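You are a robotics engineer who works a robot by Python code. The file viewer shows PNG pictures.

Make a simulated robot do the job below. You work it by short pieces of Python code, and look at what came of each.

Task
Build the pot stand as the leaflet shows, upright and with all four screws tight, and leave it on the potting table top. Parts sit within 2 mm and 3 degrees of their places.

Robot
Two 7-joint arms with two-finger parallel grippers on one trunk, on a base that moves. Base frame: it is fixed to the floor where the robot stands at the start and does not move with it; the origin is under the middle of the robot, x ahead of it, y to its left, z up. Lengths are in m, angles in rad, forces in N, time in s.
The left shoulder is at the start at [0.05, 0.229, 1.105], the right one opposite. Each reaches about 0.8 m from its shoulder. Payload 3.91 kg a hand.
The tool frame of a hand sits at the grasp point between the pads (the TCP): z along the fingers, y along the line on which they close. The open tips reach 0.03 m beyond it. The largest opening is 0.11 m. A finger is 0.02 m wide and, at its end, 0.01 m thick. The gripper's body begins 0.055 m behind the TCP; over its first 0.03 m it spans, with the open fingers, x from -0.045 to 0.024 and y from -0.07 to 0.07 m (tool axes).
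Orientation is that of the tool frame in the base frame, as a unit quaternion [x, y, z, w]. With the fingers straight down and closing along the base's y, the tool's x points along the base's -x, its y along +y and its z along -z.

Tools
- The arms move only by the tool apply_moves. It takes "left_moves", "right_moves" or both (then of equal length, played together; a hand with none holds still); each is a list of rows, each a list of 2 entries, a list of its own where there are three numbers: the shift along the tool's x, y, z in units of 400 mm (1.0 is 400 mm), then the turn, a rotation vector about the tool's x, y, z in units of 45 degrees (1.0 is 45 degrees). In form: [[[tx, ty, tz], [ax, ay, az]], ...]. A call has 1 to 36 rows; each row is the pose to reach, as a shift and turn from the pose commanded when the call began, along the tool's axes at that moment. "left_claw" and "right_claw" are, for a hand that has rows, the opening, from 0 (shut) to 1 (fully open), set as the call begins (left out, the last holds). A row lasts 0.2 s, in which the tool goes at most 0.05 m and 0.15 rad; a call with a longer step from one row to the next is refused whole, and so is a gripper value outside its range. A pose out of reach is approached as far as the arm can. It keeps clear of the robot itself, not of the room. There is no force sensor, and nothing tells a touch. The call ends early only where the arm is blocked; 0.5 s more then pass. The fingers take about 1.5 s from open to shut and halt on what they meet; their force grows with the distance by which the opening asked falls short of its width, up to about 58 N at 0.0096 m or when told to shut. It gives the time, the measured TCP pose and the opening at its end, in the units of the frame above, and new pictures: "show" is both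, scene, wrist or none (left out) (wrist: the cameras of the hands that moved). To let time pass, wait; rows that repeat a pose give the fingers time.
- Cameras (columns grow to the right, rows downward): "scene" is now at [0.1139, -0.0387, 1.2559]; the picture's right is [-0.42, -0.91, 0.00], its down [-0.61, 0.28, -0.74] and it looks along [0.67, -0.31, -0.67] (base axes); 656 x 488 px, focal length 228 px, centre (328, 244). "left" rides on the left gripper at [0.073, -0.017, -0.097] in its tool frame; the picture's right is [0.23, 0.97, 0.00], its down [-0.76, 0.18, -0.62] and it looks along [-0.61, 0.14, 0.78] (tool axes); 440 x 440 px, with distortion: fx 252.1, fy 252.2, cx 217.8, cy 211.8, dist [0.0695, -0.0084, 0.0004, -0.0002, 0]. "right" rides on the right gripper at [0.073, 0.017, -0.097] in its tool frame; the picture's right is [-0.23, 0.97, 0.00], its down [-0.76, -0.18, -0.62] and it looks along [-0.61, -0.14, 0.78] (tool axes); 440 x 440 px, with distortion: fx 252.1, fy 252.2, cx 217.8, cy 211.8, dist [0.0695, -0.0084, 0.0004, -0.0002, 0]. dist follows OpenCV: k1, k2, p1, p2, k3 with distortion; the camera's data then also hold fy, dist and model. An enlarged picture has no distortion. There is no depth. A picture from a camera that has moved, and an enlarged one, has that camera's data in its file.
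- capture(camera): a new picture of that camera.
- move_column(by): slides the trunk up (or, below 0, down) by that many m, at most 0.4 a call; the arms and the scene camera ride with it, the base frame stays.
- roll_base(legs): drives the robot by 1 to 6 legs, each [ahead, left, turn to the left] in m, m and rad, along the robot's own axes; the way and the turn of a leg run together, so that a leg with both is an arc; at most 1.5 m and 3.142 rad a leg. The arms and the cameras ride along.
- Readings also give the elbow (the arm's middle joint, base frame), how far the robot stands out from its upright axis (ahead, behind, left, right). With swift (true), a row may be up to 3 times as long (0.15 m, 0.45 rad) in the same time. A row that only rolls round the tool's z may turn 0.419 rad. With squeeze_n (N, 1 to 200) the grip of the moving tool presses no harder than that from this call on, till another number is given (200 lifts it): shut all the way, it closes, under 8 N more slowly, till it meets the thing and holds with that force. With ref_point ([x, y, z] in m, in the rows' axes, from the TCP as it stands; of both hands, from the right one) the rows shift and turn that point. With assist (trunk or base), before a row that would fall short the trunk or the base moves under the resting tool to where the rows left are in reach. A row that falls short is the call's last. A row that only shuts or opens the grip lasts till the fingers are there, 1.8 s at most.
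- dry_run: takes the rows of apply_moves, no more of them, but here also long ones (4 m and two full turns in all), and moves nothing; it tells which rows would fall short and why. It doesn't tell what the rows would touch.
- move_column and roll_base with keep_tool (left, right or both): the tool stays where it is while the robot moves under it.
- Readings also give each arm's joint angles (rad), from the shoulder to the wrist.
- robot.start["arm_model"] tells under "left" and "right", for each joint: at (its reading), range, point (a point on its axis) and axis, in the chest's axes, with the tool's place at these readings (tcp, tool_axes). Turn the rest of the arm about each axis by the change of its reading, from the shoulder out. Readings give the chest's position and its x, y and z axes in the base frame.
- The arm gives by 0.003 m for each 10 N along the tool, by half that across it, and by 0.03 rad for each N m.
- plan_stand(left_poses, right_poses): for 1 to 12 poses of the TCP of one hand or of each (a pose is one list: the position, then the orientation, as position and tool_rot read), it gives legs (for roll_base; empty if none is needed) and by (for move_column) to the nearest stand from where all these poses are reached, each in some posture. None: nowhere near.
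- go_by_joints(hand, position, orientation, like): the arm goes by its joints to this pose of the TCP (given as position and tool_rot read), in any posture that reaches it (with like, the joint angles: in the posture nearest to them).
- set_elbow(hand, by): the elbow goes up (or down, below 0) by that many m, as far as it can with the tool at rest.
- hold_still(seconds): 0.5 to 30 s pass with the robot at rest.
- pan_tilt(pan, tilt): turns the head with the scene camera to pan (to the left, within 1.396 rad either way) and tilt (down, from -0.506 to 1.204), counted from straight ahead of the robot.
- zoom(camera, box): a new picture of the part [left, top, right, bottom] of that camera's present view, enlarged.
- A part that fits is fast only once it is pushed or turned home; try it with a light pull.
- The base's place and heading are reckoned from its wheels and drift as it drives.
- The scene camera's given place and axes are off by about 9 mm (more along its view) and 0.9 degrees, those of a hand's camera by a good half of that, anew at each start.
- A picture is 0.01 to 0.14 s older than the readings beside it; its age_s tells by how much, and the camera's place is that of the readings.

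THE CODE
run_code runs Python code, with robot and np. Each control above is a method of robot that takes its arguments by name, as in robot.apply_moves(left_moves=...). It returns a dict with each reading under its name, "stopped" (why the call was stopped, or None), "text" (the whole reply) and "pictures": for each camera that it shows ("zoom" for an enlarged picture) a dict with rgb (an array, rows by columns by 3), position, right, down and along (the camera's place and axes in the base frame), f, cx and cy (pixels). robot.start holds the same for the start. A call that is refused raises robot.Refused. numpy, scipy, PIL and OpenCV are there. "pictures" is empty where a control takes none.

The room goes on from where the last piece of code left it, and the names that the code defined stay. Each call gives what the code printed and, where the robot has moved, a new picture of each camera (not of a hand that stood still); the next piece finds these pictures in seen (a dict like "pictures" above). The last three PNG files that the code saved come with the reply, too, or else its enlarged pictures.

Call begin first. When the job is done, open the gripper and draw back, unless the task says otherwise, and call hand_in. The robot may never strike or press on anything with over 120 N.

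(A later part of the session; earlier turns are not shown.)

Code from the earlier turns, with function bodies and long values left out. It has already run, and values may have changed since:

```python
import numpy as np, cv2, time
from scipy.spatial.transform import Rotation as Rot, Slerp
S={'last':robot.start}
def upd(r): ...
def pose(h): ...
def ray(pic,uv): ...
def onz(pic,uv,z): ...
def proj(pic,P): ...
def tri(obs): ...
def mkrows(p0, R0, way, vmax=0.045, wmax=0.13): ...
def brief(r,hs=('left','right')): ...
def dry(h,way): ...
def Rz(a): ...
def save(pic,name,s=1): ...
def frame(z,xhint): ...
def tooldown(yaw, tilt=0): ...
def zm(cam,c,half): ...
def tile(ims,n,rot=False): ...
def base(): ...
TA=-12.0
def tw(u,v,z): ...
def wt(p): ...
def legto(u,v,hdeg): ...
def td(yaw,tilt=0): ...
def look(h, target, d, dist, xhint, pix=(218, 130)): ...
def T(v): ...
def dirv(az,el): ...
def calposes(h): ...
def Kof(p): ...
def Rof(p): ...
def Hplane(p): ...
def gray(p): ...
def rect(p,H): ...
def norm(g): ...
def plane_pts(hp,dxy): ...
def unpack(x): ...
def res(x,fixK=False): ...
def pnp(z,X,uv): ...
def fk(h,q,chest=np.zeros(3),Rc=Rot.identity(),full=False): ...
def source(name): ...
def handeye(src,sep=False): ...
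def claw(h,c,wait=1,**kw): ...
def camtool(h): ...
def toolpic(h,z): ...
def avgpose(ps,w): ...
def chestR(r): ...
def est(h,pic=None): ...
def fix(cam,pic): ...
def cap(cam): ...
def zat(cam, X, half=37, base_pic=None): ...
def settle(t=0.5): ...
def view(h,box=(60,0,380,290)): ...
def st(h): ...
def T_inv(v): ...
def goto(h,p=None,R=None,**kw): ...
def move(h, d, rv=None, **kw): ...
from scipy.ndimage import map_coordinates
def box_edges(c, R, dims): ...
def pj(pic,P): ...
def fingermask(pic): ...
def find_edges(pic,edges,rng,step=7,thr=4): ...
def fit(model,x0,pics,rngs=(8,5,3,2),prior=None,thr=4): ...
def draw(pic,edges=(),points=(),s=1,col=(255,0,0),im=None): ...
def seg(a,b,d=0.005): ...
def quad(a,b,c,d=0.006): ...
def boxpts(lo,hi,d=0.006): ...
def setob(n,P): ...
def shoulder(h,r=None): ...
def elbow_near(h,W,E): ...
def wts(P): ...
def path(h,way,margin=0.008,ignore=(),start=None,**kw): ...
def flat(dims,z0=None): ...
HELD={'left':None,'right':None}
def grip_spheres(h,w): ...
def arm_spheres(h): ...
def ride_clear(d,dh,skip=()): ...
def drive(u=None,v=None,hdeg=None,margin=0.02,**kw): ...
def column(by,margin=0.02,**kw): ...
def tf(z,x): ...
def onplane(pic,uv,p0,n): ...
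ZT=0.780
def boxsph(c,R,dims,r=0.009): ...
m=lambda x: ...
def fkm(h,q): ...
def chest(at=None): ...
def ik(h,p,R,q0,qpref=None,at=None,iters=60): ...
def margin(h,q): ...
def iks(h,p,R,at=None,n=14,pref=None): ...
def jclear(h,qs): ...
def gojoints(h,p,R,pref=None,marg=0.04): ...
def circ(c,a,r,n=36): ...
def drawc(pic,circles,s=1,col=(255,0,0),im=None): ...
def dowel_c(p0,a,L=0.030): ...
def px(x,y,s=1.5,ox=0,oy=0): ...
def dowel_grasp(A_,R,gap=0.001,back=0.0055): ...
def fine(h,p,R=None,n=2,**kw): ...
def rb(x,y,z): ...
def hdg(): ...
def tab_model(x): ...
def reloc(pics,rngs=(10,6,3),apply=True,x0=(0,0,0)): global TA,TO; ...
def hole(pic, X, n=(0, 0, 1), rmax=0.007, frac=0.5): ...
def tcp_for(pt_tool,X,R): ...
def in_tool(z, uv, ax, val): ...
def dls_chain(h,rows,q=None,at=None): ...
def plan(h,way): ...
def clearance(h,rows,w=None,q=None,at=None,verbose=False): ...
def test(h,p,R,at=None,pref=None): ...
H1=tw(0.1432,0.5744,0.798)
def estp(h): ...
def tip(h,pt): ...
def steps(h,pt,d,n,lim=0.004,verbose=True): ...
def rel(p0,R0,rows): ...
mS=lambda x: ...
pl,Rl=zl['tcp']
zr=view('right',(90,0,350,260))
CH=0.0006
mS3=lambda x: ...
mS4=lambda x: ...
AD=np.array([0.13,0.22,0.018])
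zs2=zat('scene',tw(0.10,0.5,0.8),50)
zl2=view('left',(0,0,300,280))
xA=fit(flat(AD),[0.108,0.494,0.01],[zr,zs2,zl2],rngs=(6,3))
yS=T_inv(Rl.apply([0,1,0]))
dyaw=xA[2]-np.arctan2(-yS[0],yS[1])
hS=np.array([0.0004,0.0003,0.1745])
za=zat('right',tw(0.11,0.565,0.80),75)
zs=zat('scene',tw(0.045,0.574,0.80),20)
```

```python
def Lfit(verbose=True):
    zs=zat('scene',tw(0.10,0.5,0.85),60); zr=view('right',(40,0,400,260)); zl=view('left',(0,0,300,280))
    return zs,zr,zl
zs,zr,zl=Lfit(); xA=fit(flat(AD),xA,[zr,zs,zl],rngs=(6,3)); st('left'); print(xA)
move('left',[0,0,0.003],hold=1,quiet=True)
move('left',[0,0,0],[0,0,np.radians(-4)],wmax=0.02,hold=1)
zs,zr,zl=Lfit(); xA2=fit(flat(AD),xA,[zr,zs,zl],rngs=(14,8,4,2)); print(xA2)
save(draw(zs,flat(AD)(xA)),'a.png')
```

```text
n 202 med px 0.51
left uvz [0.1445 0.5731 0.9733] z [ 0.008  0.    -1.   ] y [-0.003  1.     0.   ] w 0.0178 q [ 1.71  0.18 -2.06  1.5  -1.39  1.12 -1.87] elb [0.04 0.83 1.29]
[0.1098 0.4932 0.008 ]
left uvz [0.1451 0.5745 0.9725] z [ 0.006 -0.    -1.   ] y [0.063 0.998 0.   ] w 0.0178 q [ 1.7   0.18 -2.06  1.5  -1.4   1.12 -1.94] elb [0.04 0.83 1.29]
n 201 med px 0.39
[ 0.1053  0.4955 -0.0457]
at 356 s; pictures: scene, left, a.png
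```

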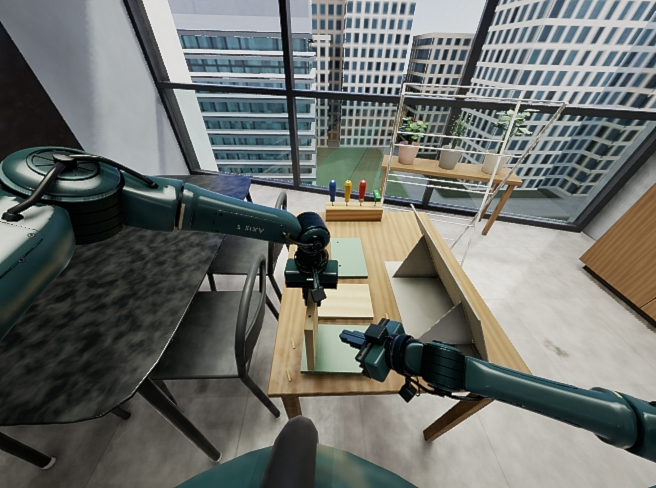

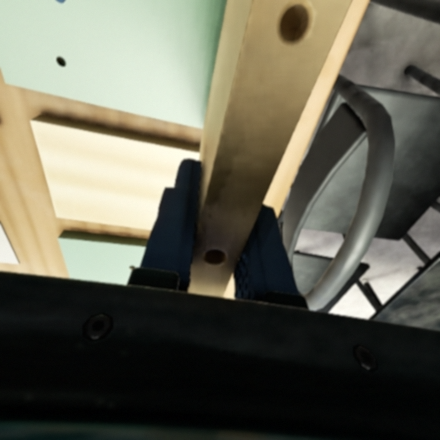

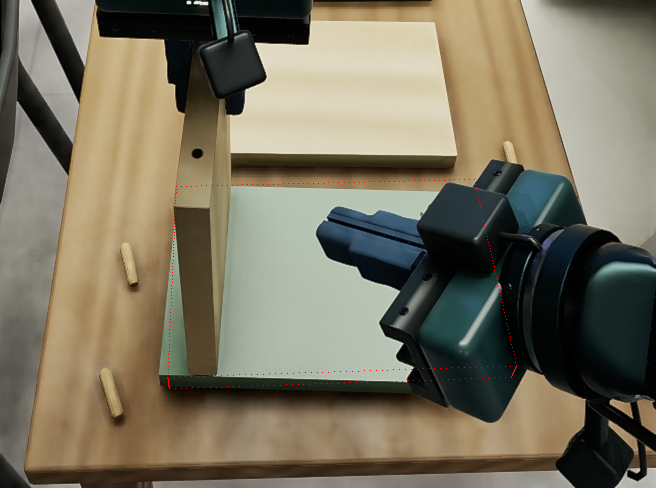

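```python
move('left',[0,0,0],[0,0,np.radians(4)],wmax=0.02,hold=1)
p,R=est('right'); goto('right',p+T([-0.06,-0.02,0.02]),R)
zs,zr,zl=Lfit(); xA=fit(flat(AD),xA,[zr,zs,zl],rngs=(10,6,3)); print(xA)
move('left',[0,0,0.018],vmax=0.005,hold=2); settle()
zs,zr,zl=Lfit(); pl,Rl=zl['tcp']
mA=lambda x:box_edges(pl+Rl.apply(x[:3]),Rl*Rot.from_rotvec(x[3:6]),AD-CH)
x=fit(mA,[0.0354,-0.081,0.1835,0,0,0],[zr,zs,zl],rngs=(10,6,3)); print(x)
save(draw(zs,mA(x)),'a.png'); save(tile([draw(zr,mA(x)),draw(zl,mA(x))],2),'b.png',1.4)
```

```text
left uvz [0.1433 0.5737 0.9734] z [-0.003 -0.    -1.   ] y [-0.007  1.    -0.   ] w 0.0178 q [ 1.7   0.18 -2.06  1.49 -1.38  1.13 -1.87] elb [0.04 0.83 1.29]
right uvz [-0.0002  0.464   0.9518] z [ 0.532  0.653 -0.539] y [-0.766  0.643  0.023] w 0.0009 q [ 0.17  1.05 -0.98  2.36 -2.87  0.53 -2.64] elb [-0.24  0.08  1.1 ]
n 230 med px 0.32
[0.1084 0.4924 0.0197]
left uvz [0.1446 0.5742 0.9919] z [-0.001 -0.002 -1.   ] y [-0.009  1.    -0.002] w 0.0178 q [ 1.73  0.19 -2.04  1.51 -1.37  1.15 -1.87] elb [0.04 0.83 1.3 ]
n 249 med px 0.47
[ 0.0373 -0.0801  0.1824  0.0052 -0.0005 -0.0105]
at 360 s; pictures: scene, right, left, a.png, b.png
```

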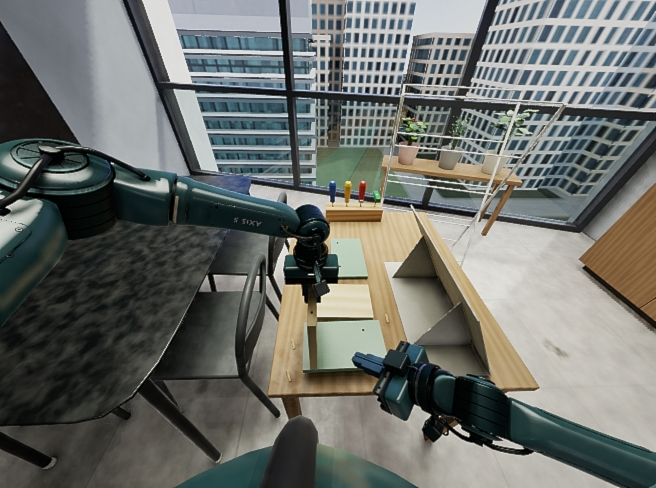

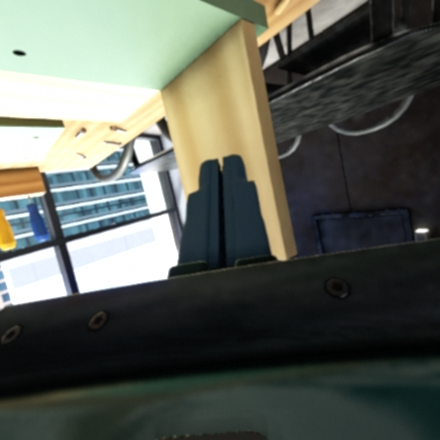

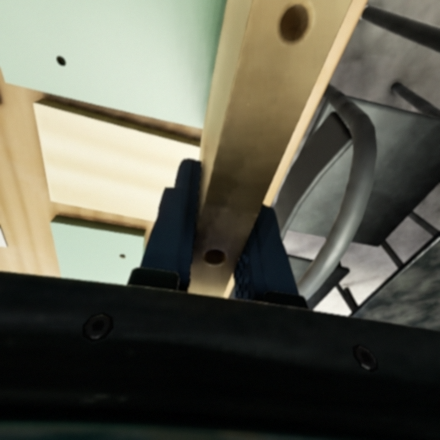

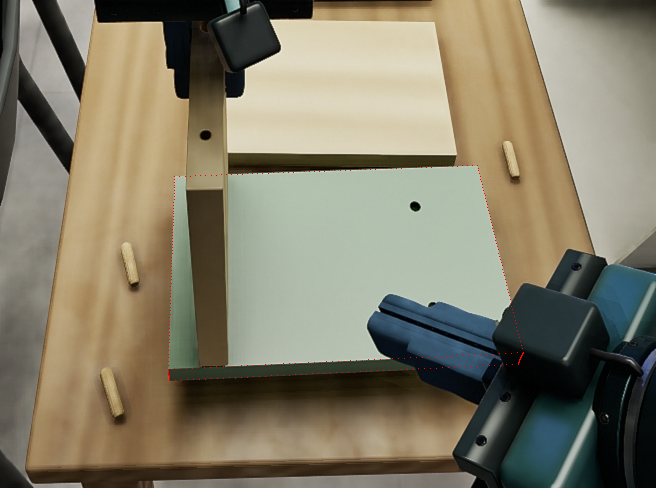

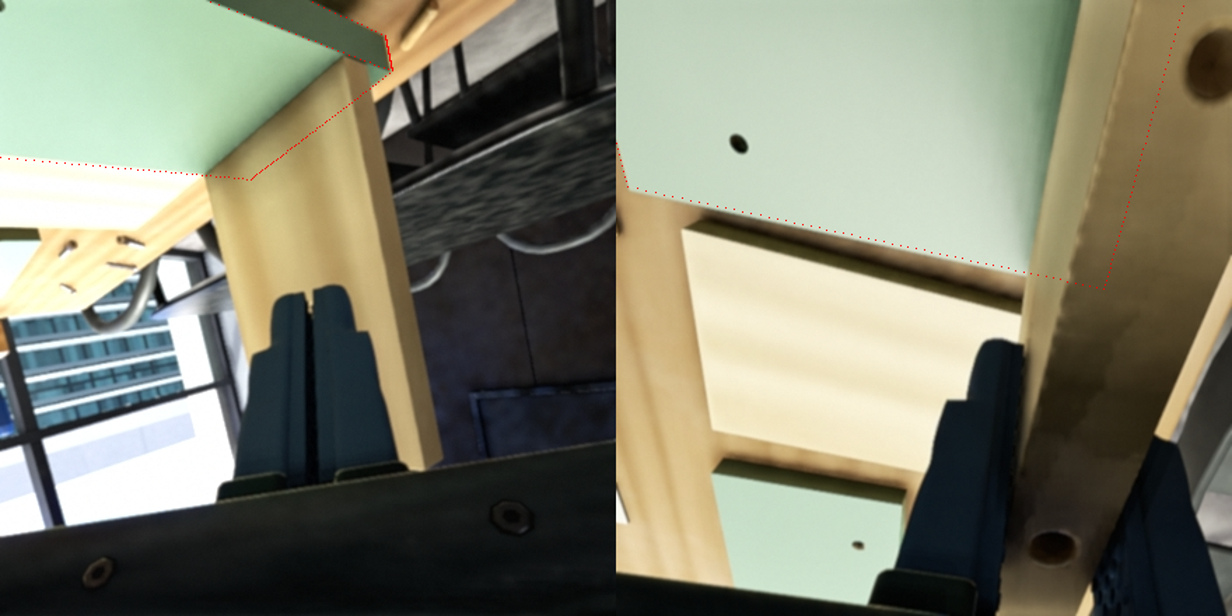

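```python
r=gojoints('right',tw(-0.10,0.28,1.12),td(-10,0),marg=0.03)
HELD['left']=np.concatenate([boxsph([0.0354,0,0.0745],Rot.identity(),[0.13,0.018,0.2]),boxsph([0.0354,-0.081,0.1835],Rot.identity(),AD)])
r=path('left',[(tw(0.141,0.522,0.992),td(-25,0))],vmax=0.015,wmax=0.05,ignore=('leaflet',)); 
dev=steps('left',hS,[0,0,-0.003],8,lim=0.0012)
r=claw('left',0.5); HELD['left']=None
r=move('left',[0,0,0.10])
r=goto('left',tw(0.30,0.63,1.09),td(-5,15)); settle()
SCR=[tw(0.4386,0.5567,0.784),tw(0.4137,0.6197,0.784),tw(0.5107,0.6438,0.784),tw(0.6234,0.605,0.784)]
ZS=[zat('left',q,30) for q in SCR]; save(tile(ZS,4),'a.png')
```

```text
Traceback (most recent call last):
  File "code90", line 1, in <module>
    r=gojoints('right',tw(-0.10,0.28,1.12),td(-10,0),marg=0.03)
  File "code57", line 47, in gojoints
    q,e=ik(h,p,R,QHOME[h] if pref is None else pref,QHOME[h] if pref is None else pref); assert e<1e-3,(e,q)
                                                                                                ^^^^^^
AssertionError: (np.float64(0.05103042084244691), array([ 1.7863,  1.573 , -1.5143,  2.5133, -1.3315,  1.701 , -1.911 ]))
at 360 s; pictures: none, as the robot has not moved
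```

```python
r=gojoints('right',tw(-0.08,0.18,1.03),td(-20,0),marg=0.03)
HELD['left']=np.concatenate([boxsph([0.0354,0,0.0745],Rot.identity(),[0.13,0.018,0.2]),boxsph([0.0354,-0.081,0.1835],Rot.identity(),AD)])
r=path('left',[(tw(0.141,0.522,0.992),td(-25,0))],vmax=0.015,wmax=0.05); 
dev=steps('left',hS,[0,0,-0.003],8,lim=0.0015)
r=claw('left',0.5); HELD['left']=None
r=move('left',[0,0,0.10])
r=goto('left',tw(0.30,0.63,1.09),td(-5,15)); settle()
SCR=[tw(0.4386,0.5567,0.784),tw(0.4137,0.6197,0.784),tw(0.5107,0.6438,0.784),tw(0.6234,0.605,0.784)]
ZS=[zat('left',q,30) for q in SCR]; save(tile(ZS,4),'a.png')
```

```text
q [ 1.53  1.82 -1.71  2.41 -1.7   1.44 -2.22] {'leaflet': (-0.014,)} tcp range [-0.08    0.18    0.9449] [0.0217 0.4649 1.03  ]
Traceback (most recent call last):
  File "code91", line 1, in <module>
    r=gojoints('right',tw(-0.08,0.18,1.03),td(-20,0),marg=0.03)
  File "code57", line 50, in gojoints
    if any(v[0]<marg for v in b.values()): raise RuntimeError('joint path clearance')
                                           ^^^^^^^^^^^^^^^^^^^^^^^^^^^^^^^^^^^^^^^^^^
RuntimeError: joint path clearance
at 360 s; pictures: none, as the robot has not moved
```

```python
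way=[(tw(0.02,0.45,1.10),td(10,10)),(tw(0.02,0.25,1.15),td(-10,0)),(tw(-0.10,0.06,1.12),td(-30,0))]
plan('right',way)
```

```text
end q [ 0.92  2.14 -1.02  2.12 -1.3   1.38 -2.59] min margin 0.0 elb [-0.4   0.07  1.36]
right hand would fall short: row 4, 5, 6 (row 4: joint 4 at its end (1 is at the shoulder); short by 0.018 m and 0.122 rad; another posture of the arm reaches the last pose; with assist the robot looks for a place from which the rows are in reach) {'leaflet': (0.059, 'arm')}
at 360 s; pictures: scene
```

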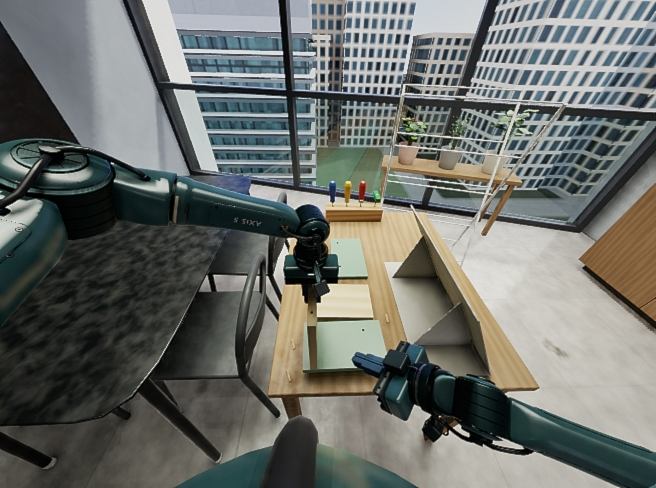

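```python
way=[(tw(0.05,0.43,0.98),td(20,5)),(tw(0.05,0.41,1.13),td(0,0)),(tw(0.03,0.22,1.14),td(-15,0)),(tw(-0.10,0.06,1.12),td(-30,0))]
plan('right',way); r=path('right',way)
HELD['left']=np.concatenate([boxsph([0.0354,0,0.0745],Rot.identity(),[0.13,0.018,0.2]),boxsph([0.0354,-0.081,0.1835],Rot.identity(),AD)])
r=path('left',[(tw(0.141,0.524,0.992),td(-25,0))],vmax=0.015,wmax=0.05); 
dev=steps('left',hS,[0,0,-0.003],8,lim=0.0015)
r=claw('left',0.5); HELD['left']=None
r=move('left',[0,0,0.10])
r=goto('left',tw(0.30,0.63,1.09),td(-5,15)); settle()
SCR=[tw(0.4386,0.5567,0.784),tw(0.4137,0.6197,0.784),tw(0.5107,0.6438,0.784),tw(0.6234,0.605,0.784)]
ZS=[zat('left',q,30) for q in SCR]; save(tile(ZS,4),'a.png')
```

```text
end q [ 1.03  2.1  -1.08  2.12 -1.34  1.45 -2.57] min margin 0.0 elb [-0.4   0.07  1.34]
every row is in reach {'leaflet': (0.045, 'arm')}
clear {'leaflet': (0.045, 'arm')}
right uvz [-0.0993  0.0611  1.1198] z [-0.    -0.004 -1.   ] y [ 0.496  0.868 -0.003] w 0.0009 q [ 1.43  2.02 -1.31  2.12 -1.45  1.66 -2.53] elb [-0.4   0.05  1.28]
clear {'leaflet': (0.041, 'held')}
left uvz [0.1402 0.5237 0.9923] z [ 0.002 -0.002 -1.   ] y [ 0.418  0.909 -0.001] w 0.0178 q [ 1.68  0.06 -1.98  1.4  -1.38  1.2  -2.27] elb [0.05 0.79 1.29]
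0 [0.1412 0.5236 0.8147] dev mm [0.7 0.  0.1]
1 [0.1413 0.524  0.8106] dev mm [ 0.8  0.4 -1. ]
2 [0.1401 0.5242 0.8084] dev mm [-0.4  0.7 -0.2]
3 [0.1407 0.5247 0.8056] dev mm [ 0.3  1.2 -0.1]
4 [0.1409 0.5249 0.8024] dev mm [ 0.4  1.3 -0.2]
5 [0.1413 0.5243 0.8   ] dev mm [0.8 0.7 0.4]
6 [0.1407 0.5228 0.7986] dev mm [ 0.2 -0.7  2. ]
left uvz [0.1405 0.5241 1.0708] z [ 0.005  0.005 -1.   ] y [0.42  0.907 0.007] w 0.0547 q [ 1.82  0.09 -1.89  1.42 -1.28  1.32 -2.29] elb [0.04 0.8  1.33]
left uvz [0.3012 0.6307 1.0902] z [ 0.256 -0.03  -0.966] y [ 0.092  0.996 -0.007] w 0.0547 q [ 1.79  0.22 -1.94  1.1  -1.41  1.2  -2.36] elb [0.04 0.84 1.32]
at 375 s; pictures: scene, right, left, a.png
```

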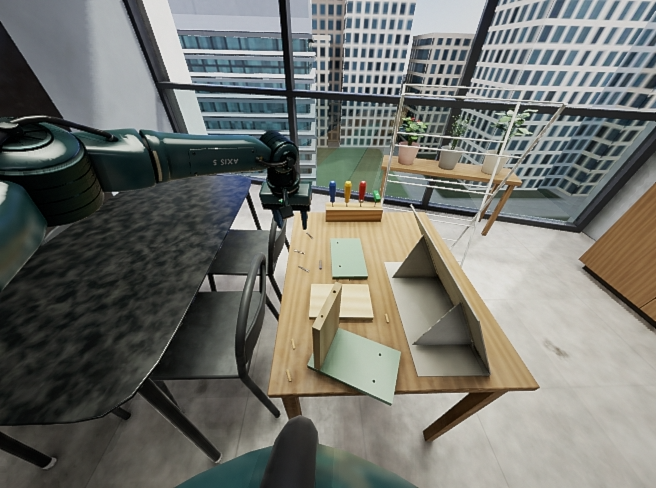

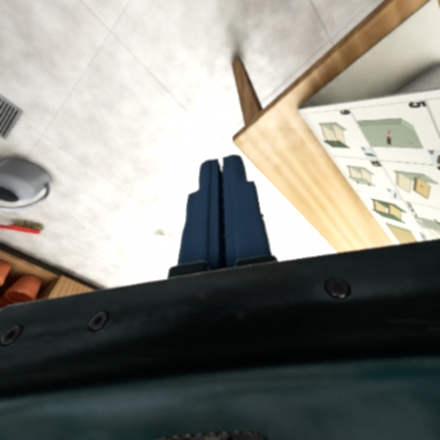

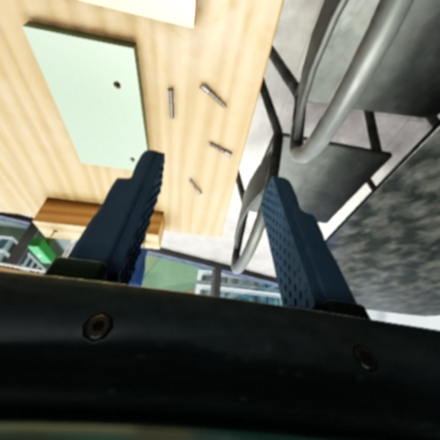

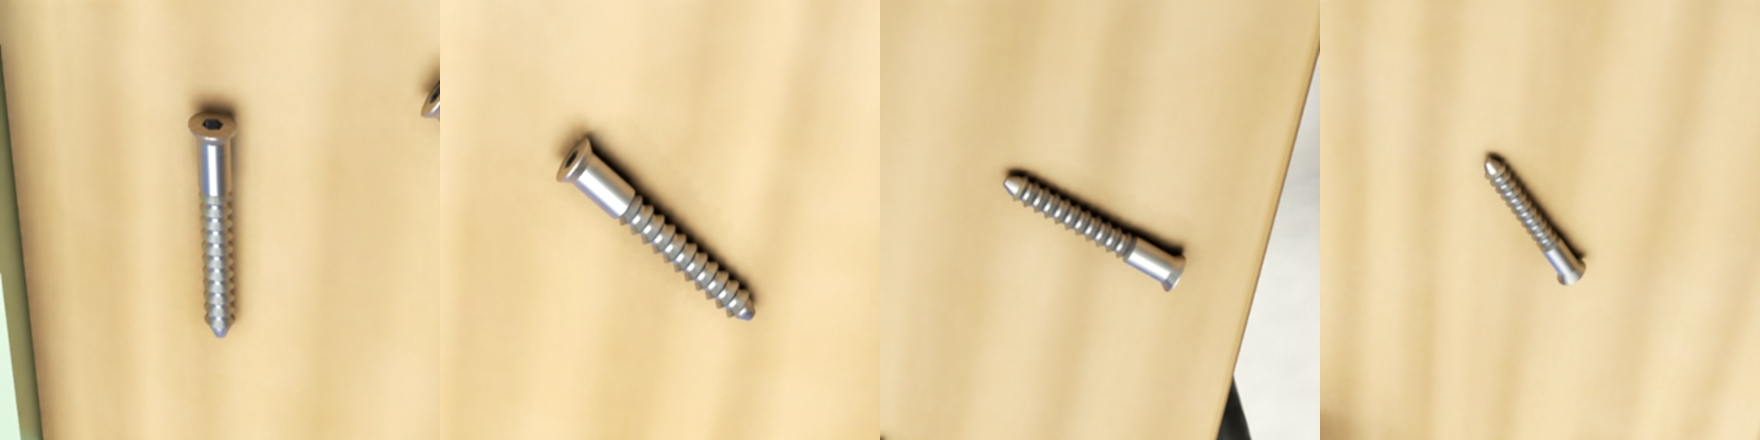

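```python
def screwpose(z,hp,tp):
    H=onz(z,hp,ZT+0.005);Tp=onz(z,tp,ZT+0.0034);a=Tp-H;L=np.linalg.norm(a);a/=L
    return H,a,L
SP=[screwpose(z,*c) for z,c in zip(ZS,[((212,124),(221,334)),((131,159),(308,315)),((296,275),(127,180)),((253,273),(169,157))])]
for H,a,L in SP: print(wt(H),np.degrees(np.arctan2(*T_inv(a)[1::-1])).round(1),L)
Pl=cap('left');Ps=cap('scene')
print('chair',wt(tri([(Pl,(300,155)),(Ps,(262,260))])[0]),wt(tri([(Pl,(393,5)),(Ps,(250,290))])[0]))
setob('L',np.concatenate([ (np.array([0.1405,0.5241,0])+Rz(-25).apply(boxpts([-0.1,-0.009,0.798],[0.03,0.009,0.998]))),(np.array([0.1405,0.5241,0])+Rz(-25).apply(boxpts([-0.1,-0.191,0.78],[0.03,0.029,0.798])))]))
for at in [(-0.27,0.62,-50,1.08),(-0.27,0.68,-65,1.08),(-0.27,0.62,-70,1.10)]:
    print(at)
    for i,(H,a,L) in enumerate(SP):
        ya=np.degrees(np.arctan2(*T_inv(a)[1::-1])); ya=(ya+90)%180-90
        for tilt in (0,25,45):
            R=td(ya,tilt); p=H+a*0.025-R.apply([0.01 if tilt else 0,0,0.03])
            t=test('left',p,R,at)
            if t[1]=='err 0.000': print(i,round(ya),tilt,*t); break
        else: print(i,'no',t)
```

```text
[0.4169 0.5548 0.785 ] 0.9 0.0497555611034508
[0.4035 0.5999 0.785 ] 54.8 0.049316761999965084
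[0.5234 0.6645 0.785 ] -114.3 0.05013513459332304
[0.6431 0.6154 0.785 ] -147.8 0.05165401034767459
chair [0.5827 0.8309 0.6751] [0.2773 0.7807 0.8331]
(-0.27, 0.62, -50, 1.08)
0 1 0 [ 1.54  1.08 -1.79  1.12 -1.47  1.34 -2.22] err 0.000 m 0.67 {}
1 55 0 [ 1.57  1.31 -1.82  1.37 -1.52  1.33 -1.26] err 0.000 m 0.68 {'chair': (0.045, 'hand')}
2 66 0 [ 1.49  1.05 -1.78  0.7  -1.38  1.36 -1.49] err 0.000 m 0.64 {'chair': (0.03, 'hand')}
3 32 45 [ 1.38  0.62 -2.05  0.25 -1.84  0.99 -1.75] err 0.000 m 0.22 {'table': (0.026, 'hand')}
(-0.27, 0.68, -65, 1.08)
0 1 0 [ 1.56  1.38 -1.82  1.24 -1.49  1.33 -2.14] err 0.000 m 0.68 {}
1 55 0 [ 1.58  1.61 -1.82  1.47 -1.55  1.33 -1.18] err 0.000 m 0.68 {'chair': (0.045, 'hand')}
2 66 0 [ 1.53  1.4  -1.83  0.9  -1.39  1.33 -1.38] err 0.000 m 0.68 {'chair': (0.03, 'hand')}
3 32 45 [ 1.45  1.03 -2.05  0.64 -1.99  1.07 -1.52] err 0.000 m 0.52 {'table': (0.026, 'hand')}
(-0.27, 0.62, -70, 1.1)
0 1 0 [ 1.55  1.67 -1.87  1.37 -1.5   1.26 -2.22] err 0.000 m 0.70 {}
1 55 0 [ 1.55  1.88 -1.86  1.54 -1.55  1.26 -1.31] err 0.000 m 0.68 {'chair': (0.045, 'hand')}
2 66 0 [ 1.52  1.65 -1.92  0.96 -1.34  1.25 -1.49] err 0.000 m 0.65 {'chair': (0.03, 'hand')}
3 32 25 [ 1.3   1.22 -1.86  0.38 -1.49  1.04 -2.09] err 0.000 m 0.35 {}
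at 375 s; pictures: none, as the robot has not moved
```

```python
setob('chair',np.concatenate([boxpts([0.10,0.745,0.45],[0.56,0.81,0.865],0.015),boxpts([0.66,0.735,0.45],[1.12,0.81,0.865],0.015)]))
r=goto('left',tw(0.02,0.88,1.10),td(10,0))
r=drive(-0.33,0.66)
r=goto('right',rb(0.33,-0.24,1.13),td(0,0))
r=drive(hdeg=-30)
r=upd(robot.pan_tilt(pan=-1.39,tilt=0.35)); Pb=cap('scene'); st('right')
```

```text
left uvz [0.0216 0.8774 1.1011] z [ 0.003 -0.004 -1.   ] y [-0.173  0.985 -0.004] w 0.0547 q [ 2.23  1.37 -2.16  2.26 -1.44  1.53 -2.09] elb [-0.19  1.09  1.3 ]
base [-0.3306  0.6596  0.    ] -1.62 None
right uvz [-0.0073  0.4116  1.1296] z [ 0.     0.002 -1.   ] y [-0.001  1.     0.002] w 0.0009 q [ 1.45  1.14 -1.2   2.31 -1.43  1.8  -1.99] elb [-0.15  0.15  1.25]
base [-0.3298  0.664   0.    ] -29.64 None
right uvz [-0.163   0.29    1.1291] z [ 0.002  0.    -1.   ] y [0.472 0.882 0.001] w 0.0009 q [ 1.45  1.14 -1.2   2.31 -1.43  1.8  -1.99] elb [-0.41  0.13  1.25]
at 386 s; pictures: scene, right, left
```

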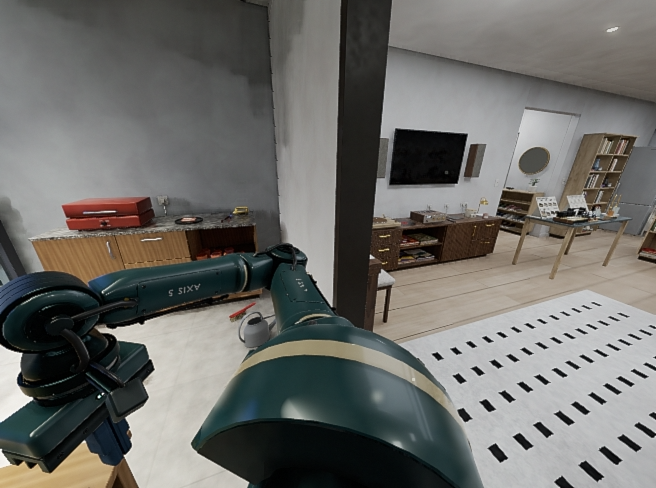

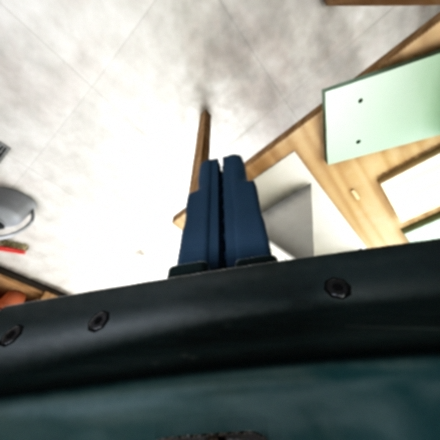

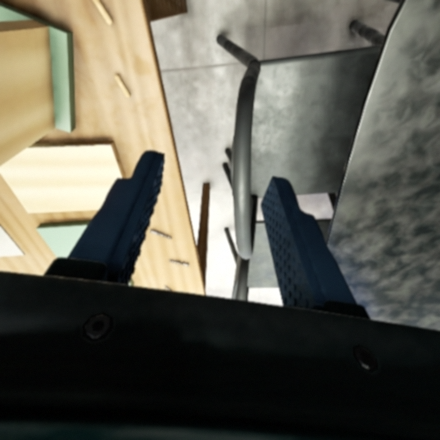

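```python
r=goto('left',rb(0.36,0.42,1.10),td(-20,0))
r=drive(hdeg=-65)
r=upd(robot.pan_tilt(pan=1.1,tilt=0.7))
r=goto('left',tw(0.25,0.65,1.10),td(0,0))
r=column(-0.15)
r=drive(-0.275,0.66); st('left'); print(r['stands out'])
```

```text
left uvz [0.1902 0.8495 1.0996] z [-0.004 -0.001 -1.   ] y [ 0.341  0.94  -0.002] w 0.0547 q [ 2.2   1.52 -2.11  2.   -1.51  1.64 -2.5 ] elb [0.01 1.09 1.27]
base [-0.3276  0.6631  0.    ] -64.36 None
left uvz [0.2497 0.6488 1.1005] z [-0.001  0.002 -1.   ] y [0.003 1.    0.002] w 0.0547 q [ 2.    1.92 -1.76  2.02 -1.61  1.83 -1.91] elb [0.13 0.91 1.22]
chest 1.1112 None {}
base [-0.2898  0.6558  0.    ] -64.13 stopped in leg 1: the robot was blocked; the commanded pose is now the measured one
left uvz [0.2872 0.6453 0.9511] z [-0.     0.001 -1.   ] y [0.005 1.    0.001] w 0.0547 q [ 2.04  1.92 -1.81  2.02 -1.62  1.83 -1.92] elb [0.17 0.91 1.07]
[0.372, 0.295, 0.58, 0.567]
at 399 s; pictures: scene, right, left
```

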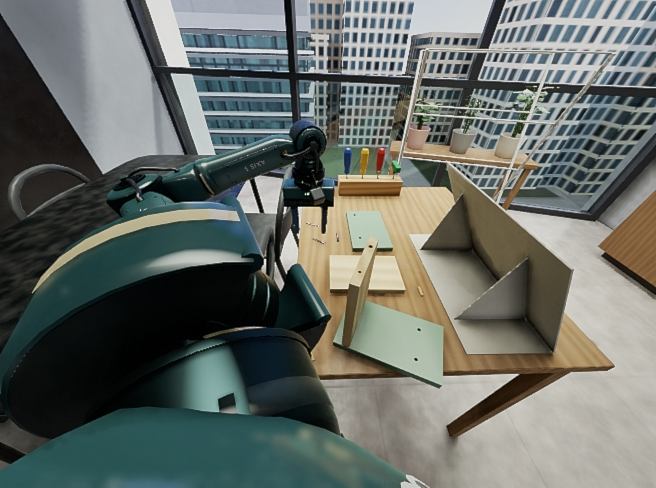

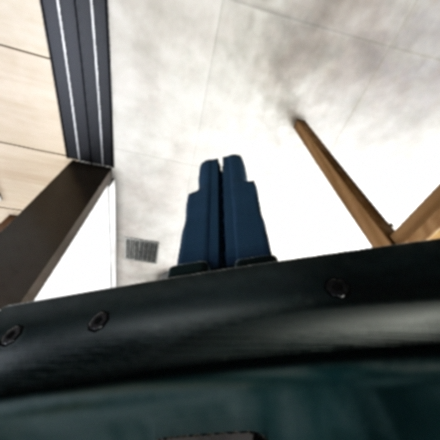

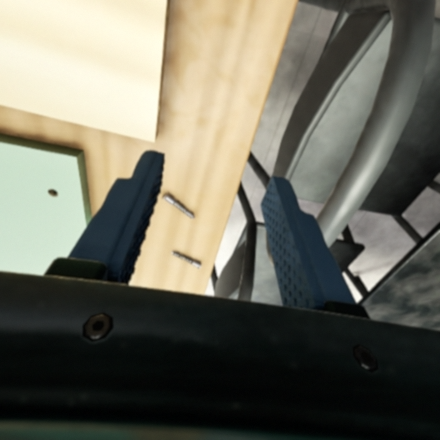

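```python
print(r['text'].split('\n')[-1])
zs=zat('scene',tw(0.15,0.40,0.85),110)
def Lmodel(x):
    o=tw(x[0],x[1],0);R=Rz(TA+np.degrees(x[2]))
    return box_edges(o+R.apply([-0.035,0,0.898]),R,[0.13,0.018,0.2])+box_edges(o+R.apply([-0.035,-0.081,0.789]),R,AD)
xL=[0.1405,0.5241,np.radians(-24.6)]
save(draw(zs,tab_model([0,0,0])+Lmodel(xL),s=1.5,points=[tw(0.031,0.3052,0.784),tw(0.4498,0.3003,0.784)]),'a.png')
```

```text
stopped in leg 1: the robot was blocked; the commanded pose is now the measured one
at 399 s; pictures: a.png
```

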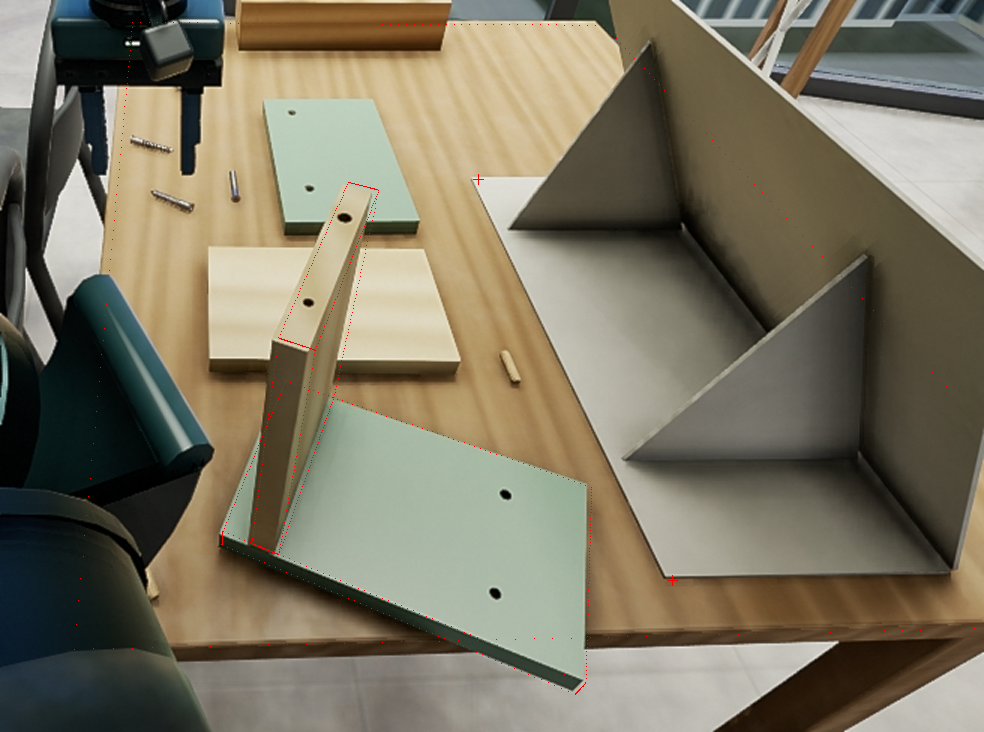

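```python
def find_screw(pic,H0,a0):
    c=H0+a0*0.025;s=0.0001;N=400;g=np.arange(-N,N+1)*s;e1=np.array([a0[0],a0[1],0]);e1/=np.linalg.norm(e1);e2=np.cross([0,0,1],e1)
    c=np.array([c[0],c[1],ZT+0.0045]);P=c+g[None,:,None]*e1+g[:,None,None]*e2;uv=pj(pic,P.reshape(-1,3))
    im=np.stack([map_coordinates(pic['rgb'][...,k].astype(np.float32),[uv[:,1],uv[:,0]],order=1,mode='nearest').reshape(len(g),len(g)) for k in range(3)],-1)
    rat=(im[...,2]+5)/(im[...,0]+5);bg=np.median(rat);m=((rat>bg+0.10)&(rat<1.35)).astype(np.uint8);m[np.abs(g)>0.016]=0
    m=cv2.morphologyEx(m,cv2.MORPH_CLOSE,np.ones((25,25),np.uint8));m=cv2.morphologyEx(m,cv2.MORPH_OPEN,np.ones((9,9),np.uint8))
    n,lab,stt,cen=cv2.connectedComponentsWithStats(m);ok=[i for i in range(1,n) if stt[i,4]>8000];k=min(ok,key=lambda i:np.linalg.norm(cen[i]-N))
    yx=np.argwhere(lab==k);xy=(yx[:,::-1]-N)*s;mu=xy.mean(0);d=np.linalg.svd(xy-mu,full_matrices=False)[2][0];d*=np.sign(d[0]);t=(xy-mu)@d
    mid=mu+d*(t.max()+t.min())/2;a=d[0]*e1+d[1]*e2;M=c+mid[0]*e1+mid[1]*e2;H=M-a*0.025;H[2]=ZT+0.005;a=a+[0,0,-0.033];a/=np.linalg.norm(a)
    print('screw head',wt(H),'yaw',np.degrees(np.arctan2(*T_inv(a)[1::-1])).round(1),'len',round(t.max()-t.min(),4))
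    return H,a
def screw_c(H,a): return [(H,a,0.005),(H+a*0.003,a,0.0035),(H+a*0.014,a,0.0035),(H+a*0.030,a,0.0035),(H+a*0.046,a,0.003),(H+a*0.05,a,0.0012)]
def yawof(a): return float(np.degrees(np.arctan2(*T_inv(a)[1::-1])))
r=goto('left',tw(0.425,0.565,0.90),td(1,0),claw=0.25); settle()
z=zat('left',SP[0][0]+SP[0][1]*0.025,60); H,a=find_screw(z,SP[0][0],SP[0][1])
z2=zat('left',SP[1][0]+SP[1][1]*0.025,60); H2,a2=find_screw(z2,SP[1][0],SP[1][1])
save(tile([drawc(z,screw_c(H,a),1.5),drawc(z2,screw_c(H2,a2),1.5)],2),'a.png')
```

```text
left uvz [0.4245 0.5658 0.9003] z [ 0.  0. -1.] y [-0.021  1.     0.   ] w 0.0276 q [ 1.86  1.45 -1.97  1.3  -1.51  1.47 -2.17] elb [0.24 0.8  1.12]
screw head [0.4164 0.5605 0.785 ] yaw 1.0 len 0.0503
screw head [0.403 0.605 0.785] yaw 56.1 len 0.0499
at 401 s; pictures: scene, left, a.png
```

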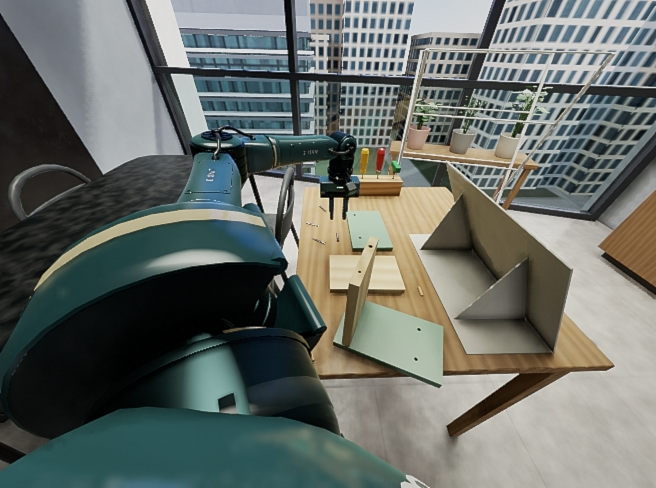

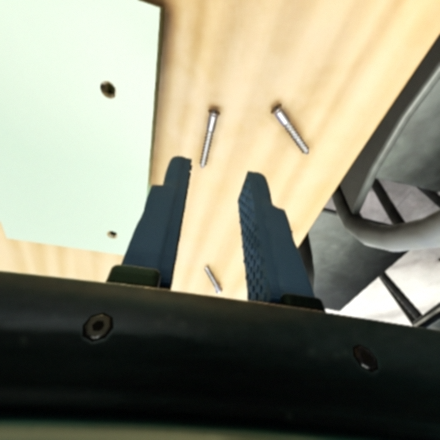

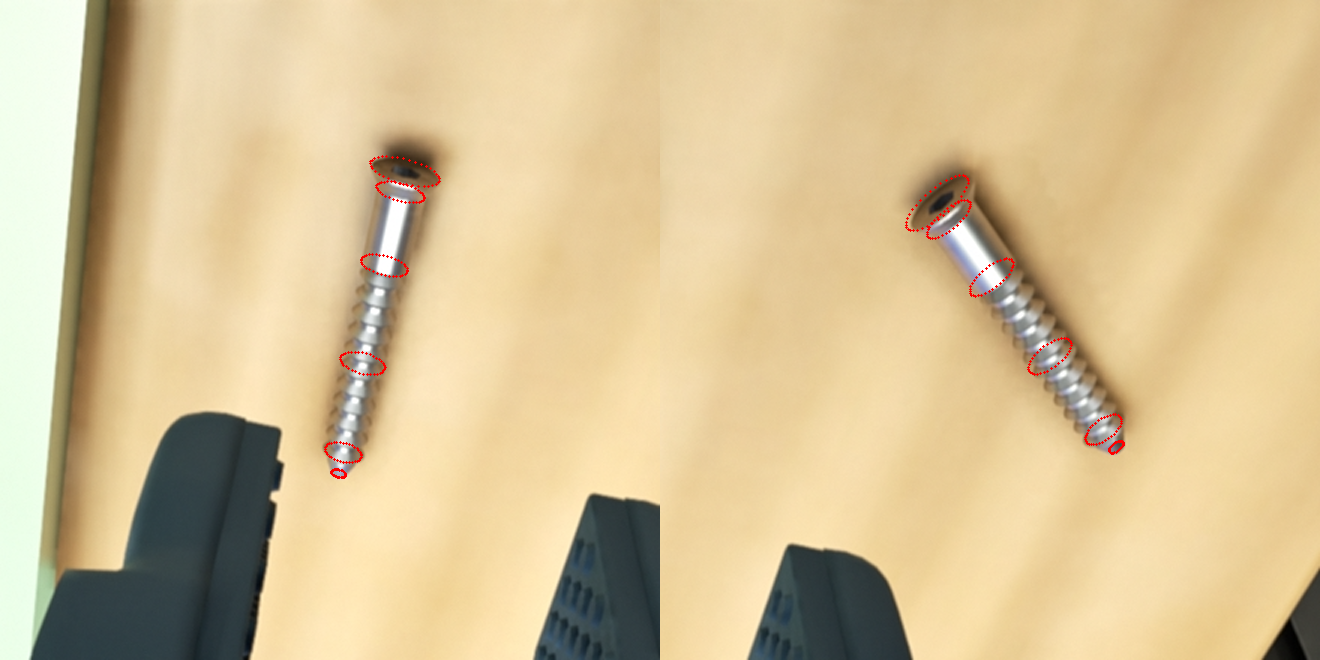

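```python
TO=tw(-0.0005,0.005,0)
def pick_screw(h,H,a,R,along=0.018,gap=0.0008,n=25):
    tilt=abs(R.apply([0,0,1])[2])<0.99
    g=H+a*along; g[2]=ZT+gap; p=g-R.apply([0.01 if tilt else 0,0,0.03])
    goto(h,p+[0,0,0.03],R,claw=0.2,quiet=True)
    fine(h,p+[0,0,0.010],R,vmax=0.012)
    move(h,T_inv(p-estp(h)[0]),vmax=0.005,hold=1,quiet=True)
    r=claw(h,0,squeeze_n=n); pp,RR=estp(h); print('w',r[h+'_grip_width'])
    inh=(RR.inv().apply(H-pp),RR.inv().apply(a))
    move(h,[0,0,0.05],vmax=0.015,quiet=True); print('w',S['last'][h+'_grip_width'])
    return inh
def lay_screw(h,inh,Hd,R):
    p=np.array([Hd[0],Hd[1],ZT+0.005])-R.apply(inh[0])
    goto(h,p+[0,0,0.04],R,quiet=True); fine(h,p+[0,0,0.008],R,vmax=0.012)
    move(h,T_inv(p-estp(h)[0])+[0,0,0.0003],vmax=0.004,hold=1,quiet=True)
    claw(h,0.13); move(h,[0,0,0.06],vmax=0.01,quiet=True); settle()
inh=pick_screw('left',H,a,td(yawof(a),0))
z1=zat('left',[222,160],45)
plan('left',[(tw(0.225,0.617,0.85),td(0,0)),(tw(0.225,0.617,0.811),td(0,0))])
save(z1,'a.png')
```

```text
left uvz [0.4343 0.5557 0.82  ] z [ 0.002 -0.002 -1.   ] y [-0.015  1.    -0.002] w 0.0217 q [ 1.65  1.37 -2.04  1.18 -1.4   1.21 -2.22] elb [0.24 0.77 1.11]
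w 0.0051
w 0.0057
  end q [ 1.69  1.84 -2.09  2.16 -1.83  1.26 -1.65] min margin 0.31 elb [0.18 0.9  1.1 ]
every row is in reach {'L': (0.033, 'hand')}
at 407 s; pictures: scene, left, a.png
```

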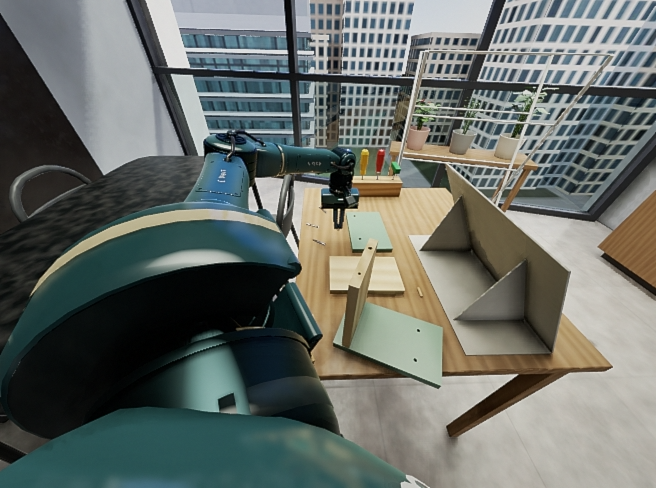

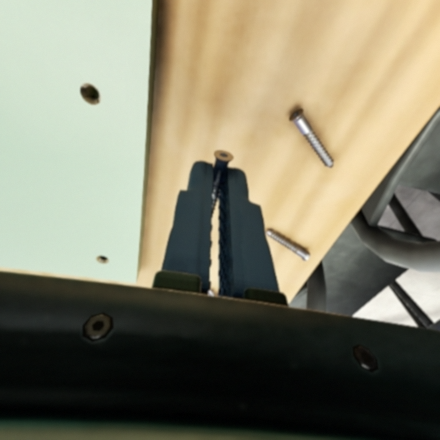

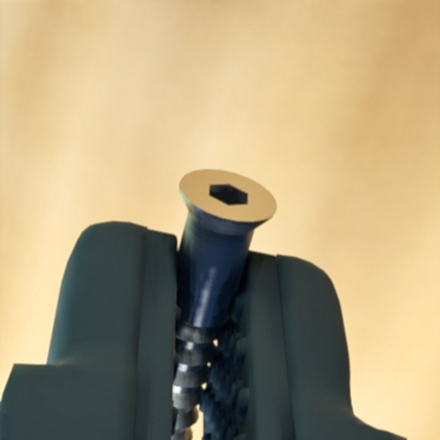

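```python
lay_screw('left',inh,tw(0.207,0.619,0),td(0,0)); z1=zat('left',tw(0.232,0.619,0.784),60)
goto('left',tw(0.40,0.60,0.89),td(50,0),quiet=True); settle()
z=zat('left',SP[1][0]+SP[1][1]*0.025,60); H,a=find_screw(z,SP[1][0],SP[1][1])
inh=pick_screw('left',H,a,td(yawof(a),0))
lay_screw('left',inh,tw(0.207,0.654,0),td(0,0)); z2=zat('left',tw(0.232,0.64,0.784),90)
save(tile([z1,z2],2),'a.png')
```

```text
left uvz [0.2244 0.6188 0.8189] z [-0.004 -0.001 -1.   ] y [ 0.004  1.    -0.001] w 0.0057 q [ 1.76  1.86 -2.14  2.17 -1.83  1.29 -1.67] elb [0.18 0.9  1.1 ]
screw head [0.4076 0.6058 0.785 ] yaw 42.7 len 0.0637
left uvz [0.4199 0.6177 0.8212] z [ 0.001  0.003 -1.   ] y [-0.678  0.735  0.001] w 0.0219 q [ 1.69  1.56 -2.06  1.34 -1.48  1.21 -1.51] elb [0.23 0.82 1.12]
w 0.0055
w 0.006
left uvz [0.2236 0.6551 0.8198] z [-0.002 -0.004 -1.   ] y [-0.003  1.    -0.004] w 0.006 q [ 1.74  2.01 -2.11  2.2  -1.86  1.31 -1.76] elb [0.15 0.94 1.09]
at 429 s; pictures: scene, left, a.png
```

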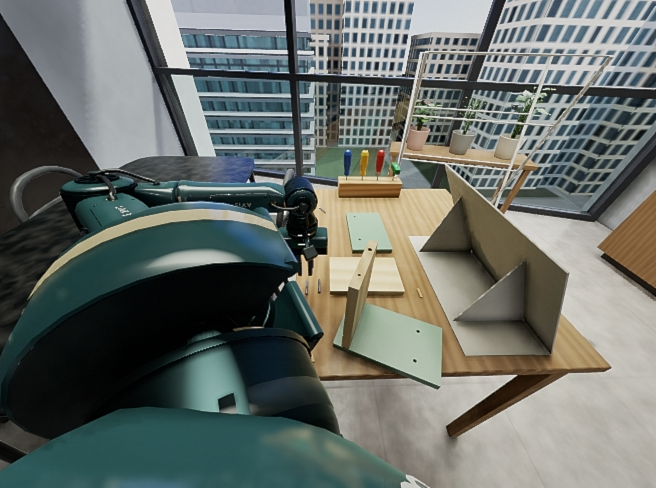

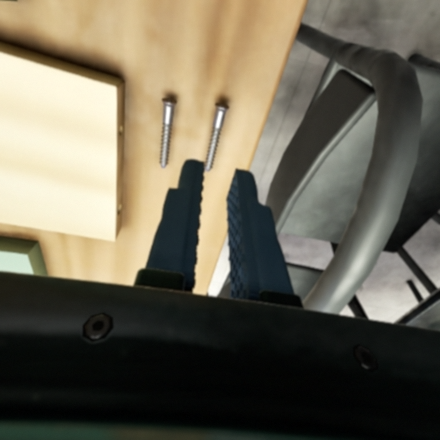

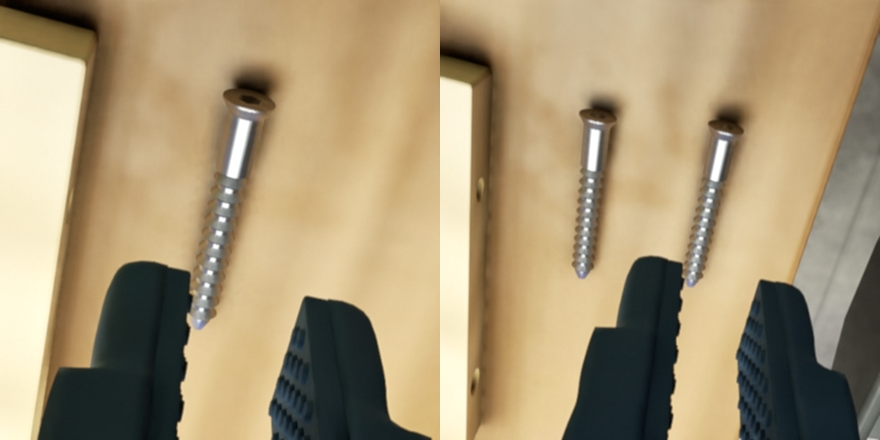

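```python
goto('left',tw(0.50,0.645,0.93),td(40,10),claw=0.5); settle()
z=zat('left',SP[2][0]+SP[2][1]*0.025,50); H,a=find_screw(z,SP[2][0],SP[2][1])
z2=zat('left',SP[3][0]+SP[3][1]*0.025,40); H3,a3=find_screw(z2,SP[3][0],SP[3][1])
save(tile([drawc(z,screw_c(H,a),1.5),drawc(z2,screw_c(H3,a3),1.5)],2),'a.png')
R=td(yawof(a)+180,0); plan('left',[(H+a*0.02+[0,0,0.06],R),(H+a*0.02+[0,0,0.026],R)])
for tl in (35,45):
    R=td(yawof(a3)+180,tl); p=H3+a3*0.025-R.apply([0.01,0,0.03]); plan('left',[(p+[0,0,0.04],R),(p-[0,0,0.004],R)])
```

```text
clear {'chair': (0.047, 'finger')}
left uvz [0.501  0.6439 0.9294] z [ 0.13   0.112 -0.985] y [-0.64   0.769  0.003] w 0.0549 q [ 1.77  1.48 -1.81  1.06 -1.71  1.52 -1.74] elb [0.23 0.8  1.12]
screw head [0.5241 0.6671 0.785 ] yaw -113.7 len 0.0527
screw head [0.6455 0.6181 0.785 ] yaw -147.5 len 0.0548
  end q [ 1.37  1.28 -1.89  0.61 -1.17  1.24 -1.59] min margin 0.53 elb [0.25 0.74 1.09]
every row is in reach {'chair': (0.035, 'hand')}
  end q [-1.15 -0.4  -2.57  0.03 -2.86 -2.01  3.  ] min margin 0.0 elb [-0.3   0.89  1.02]
left hand would fall short: row 4, 5, 6 (row 4: the arm is stretched; short by 0.015 m and 0.052 rad; the last pose is in reach with the trunk moved by -0.15 m; with assist the robot looks for a place from which the rows are in reach) {'L': (-0.06, 'arm'), 'table': (0.047, 'hand')}
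  end q [ 1.11  0.62 -1.82  0.03 -1.65  0.87 -2.07] min margin 0.0 elb [0.19 0.57 1.  ]
left hand would fall short: row 6, 7 (row 6: the arm is stretched; short by 0.019 m and 0.0 rad; the last pose is in reach with the trunk moved by -0.05 m; with assist the robot looks for a place from which the rows are in reach) {'L': (-0.017, 'arm'), 'table': (0.022, 'hand')}
at 431 s; pictures: scene, left, a.png
```

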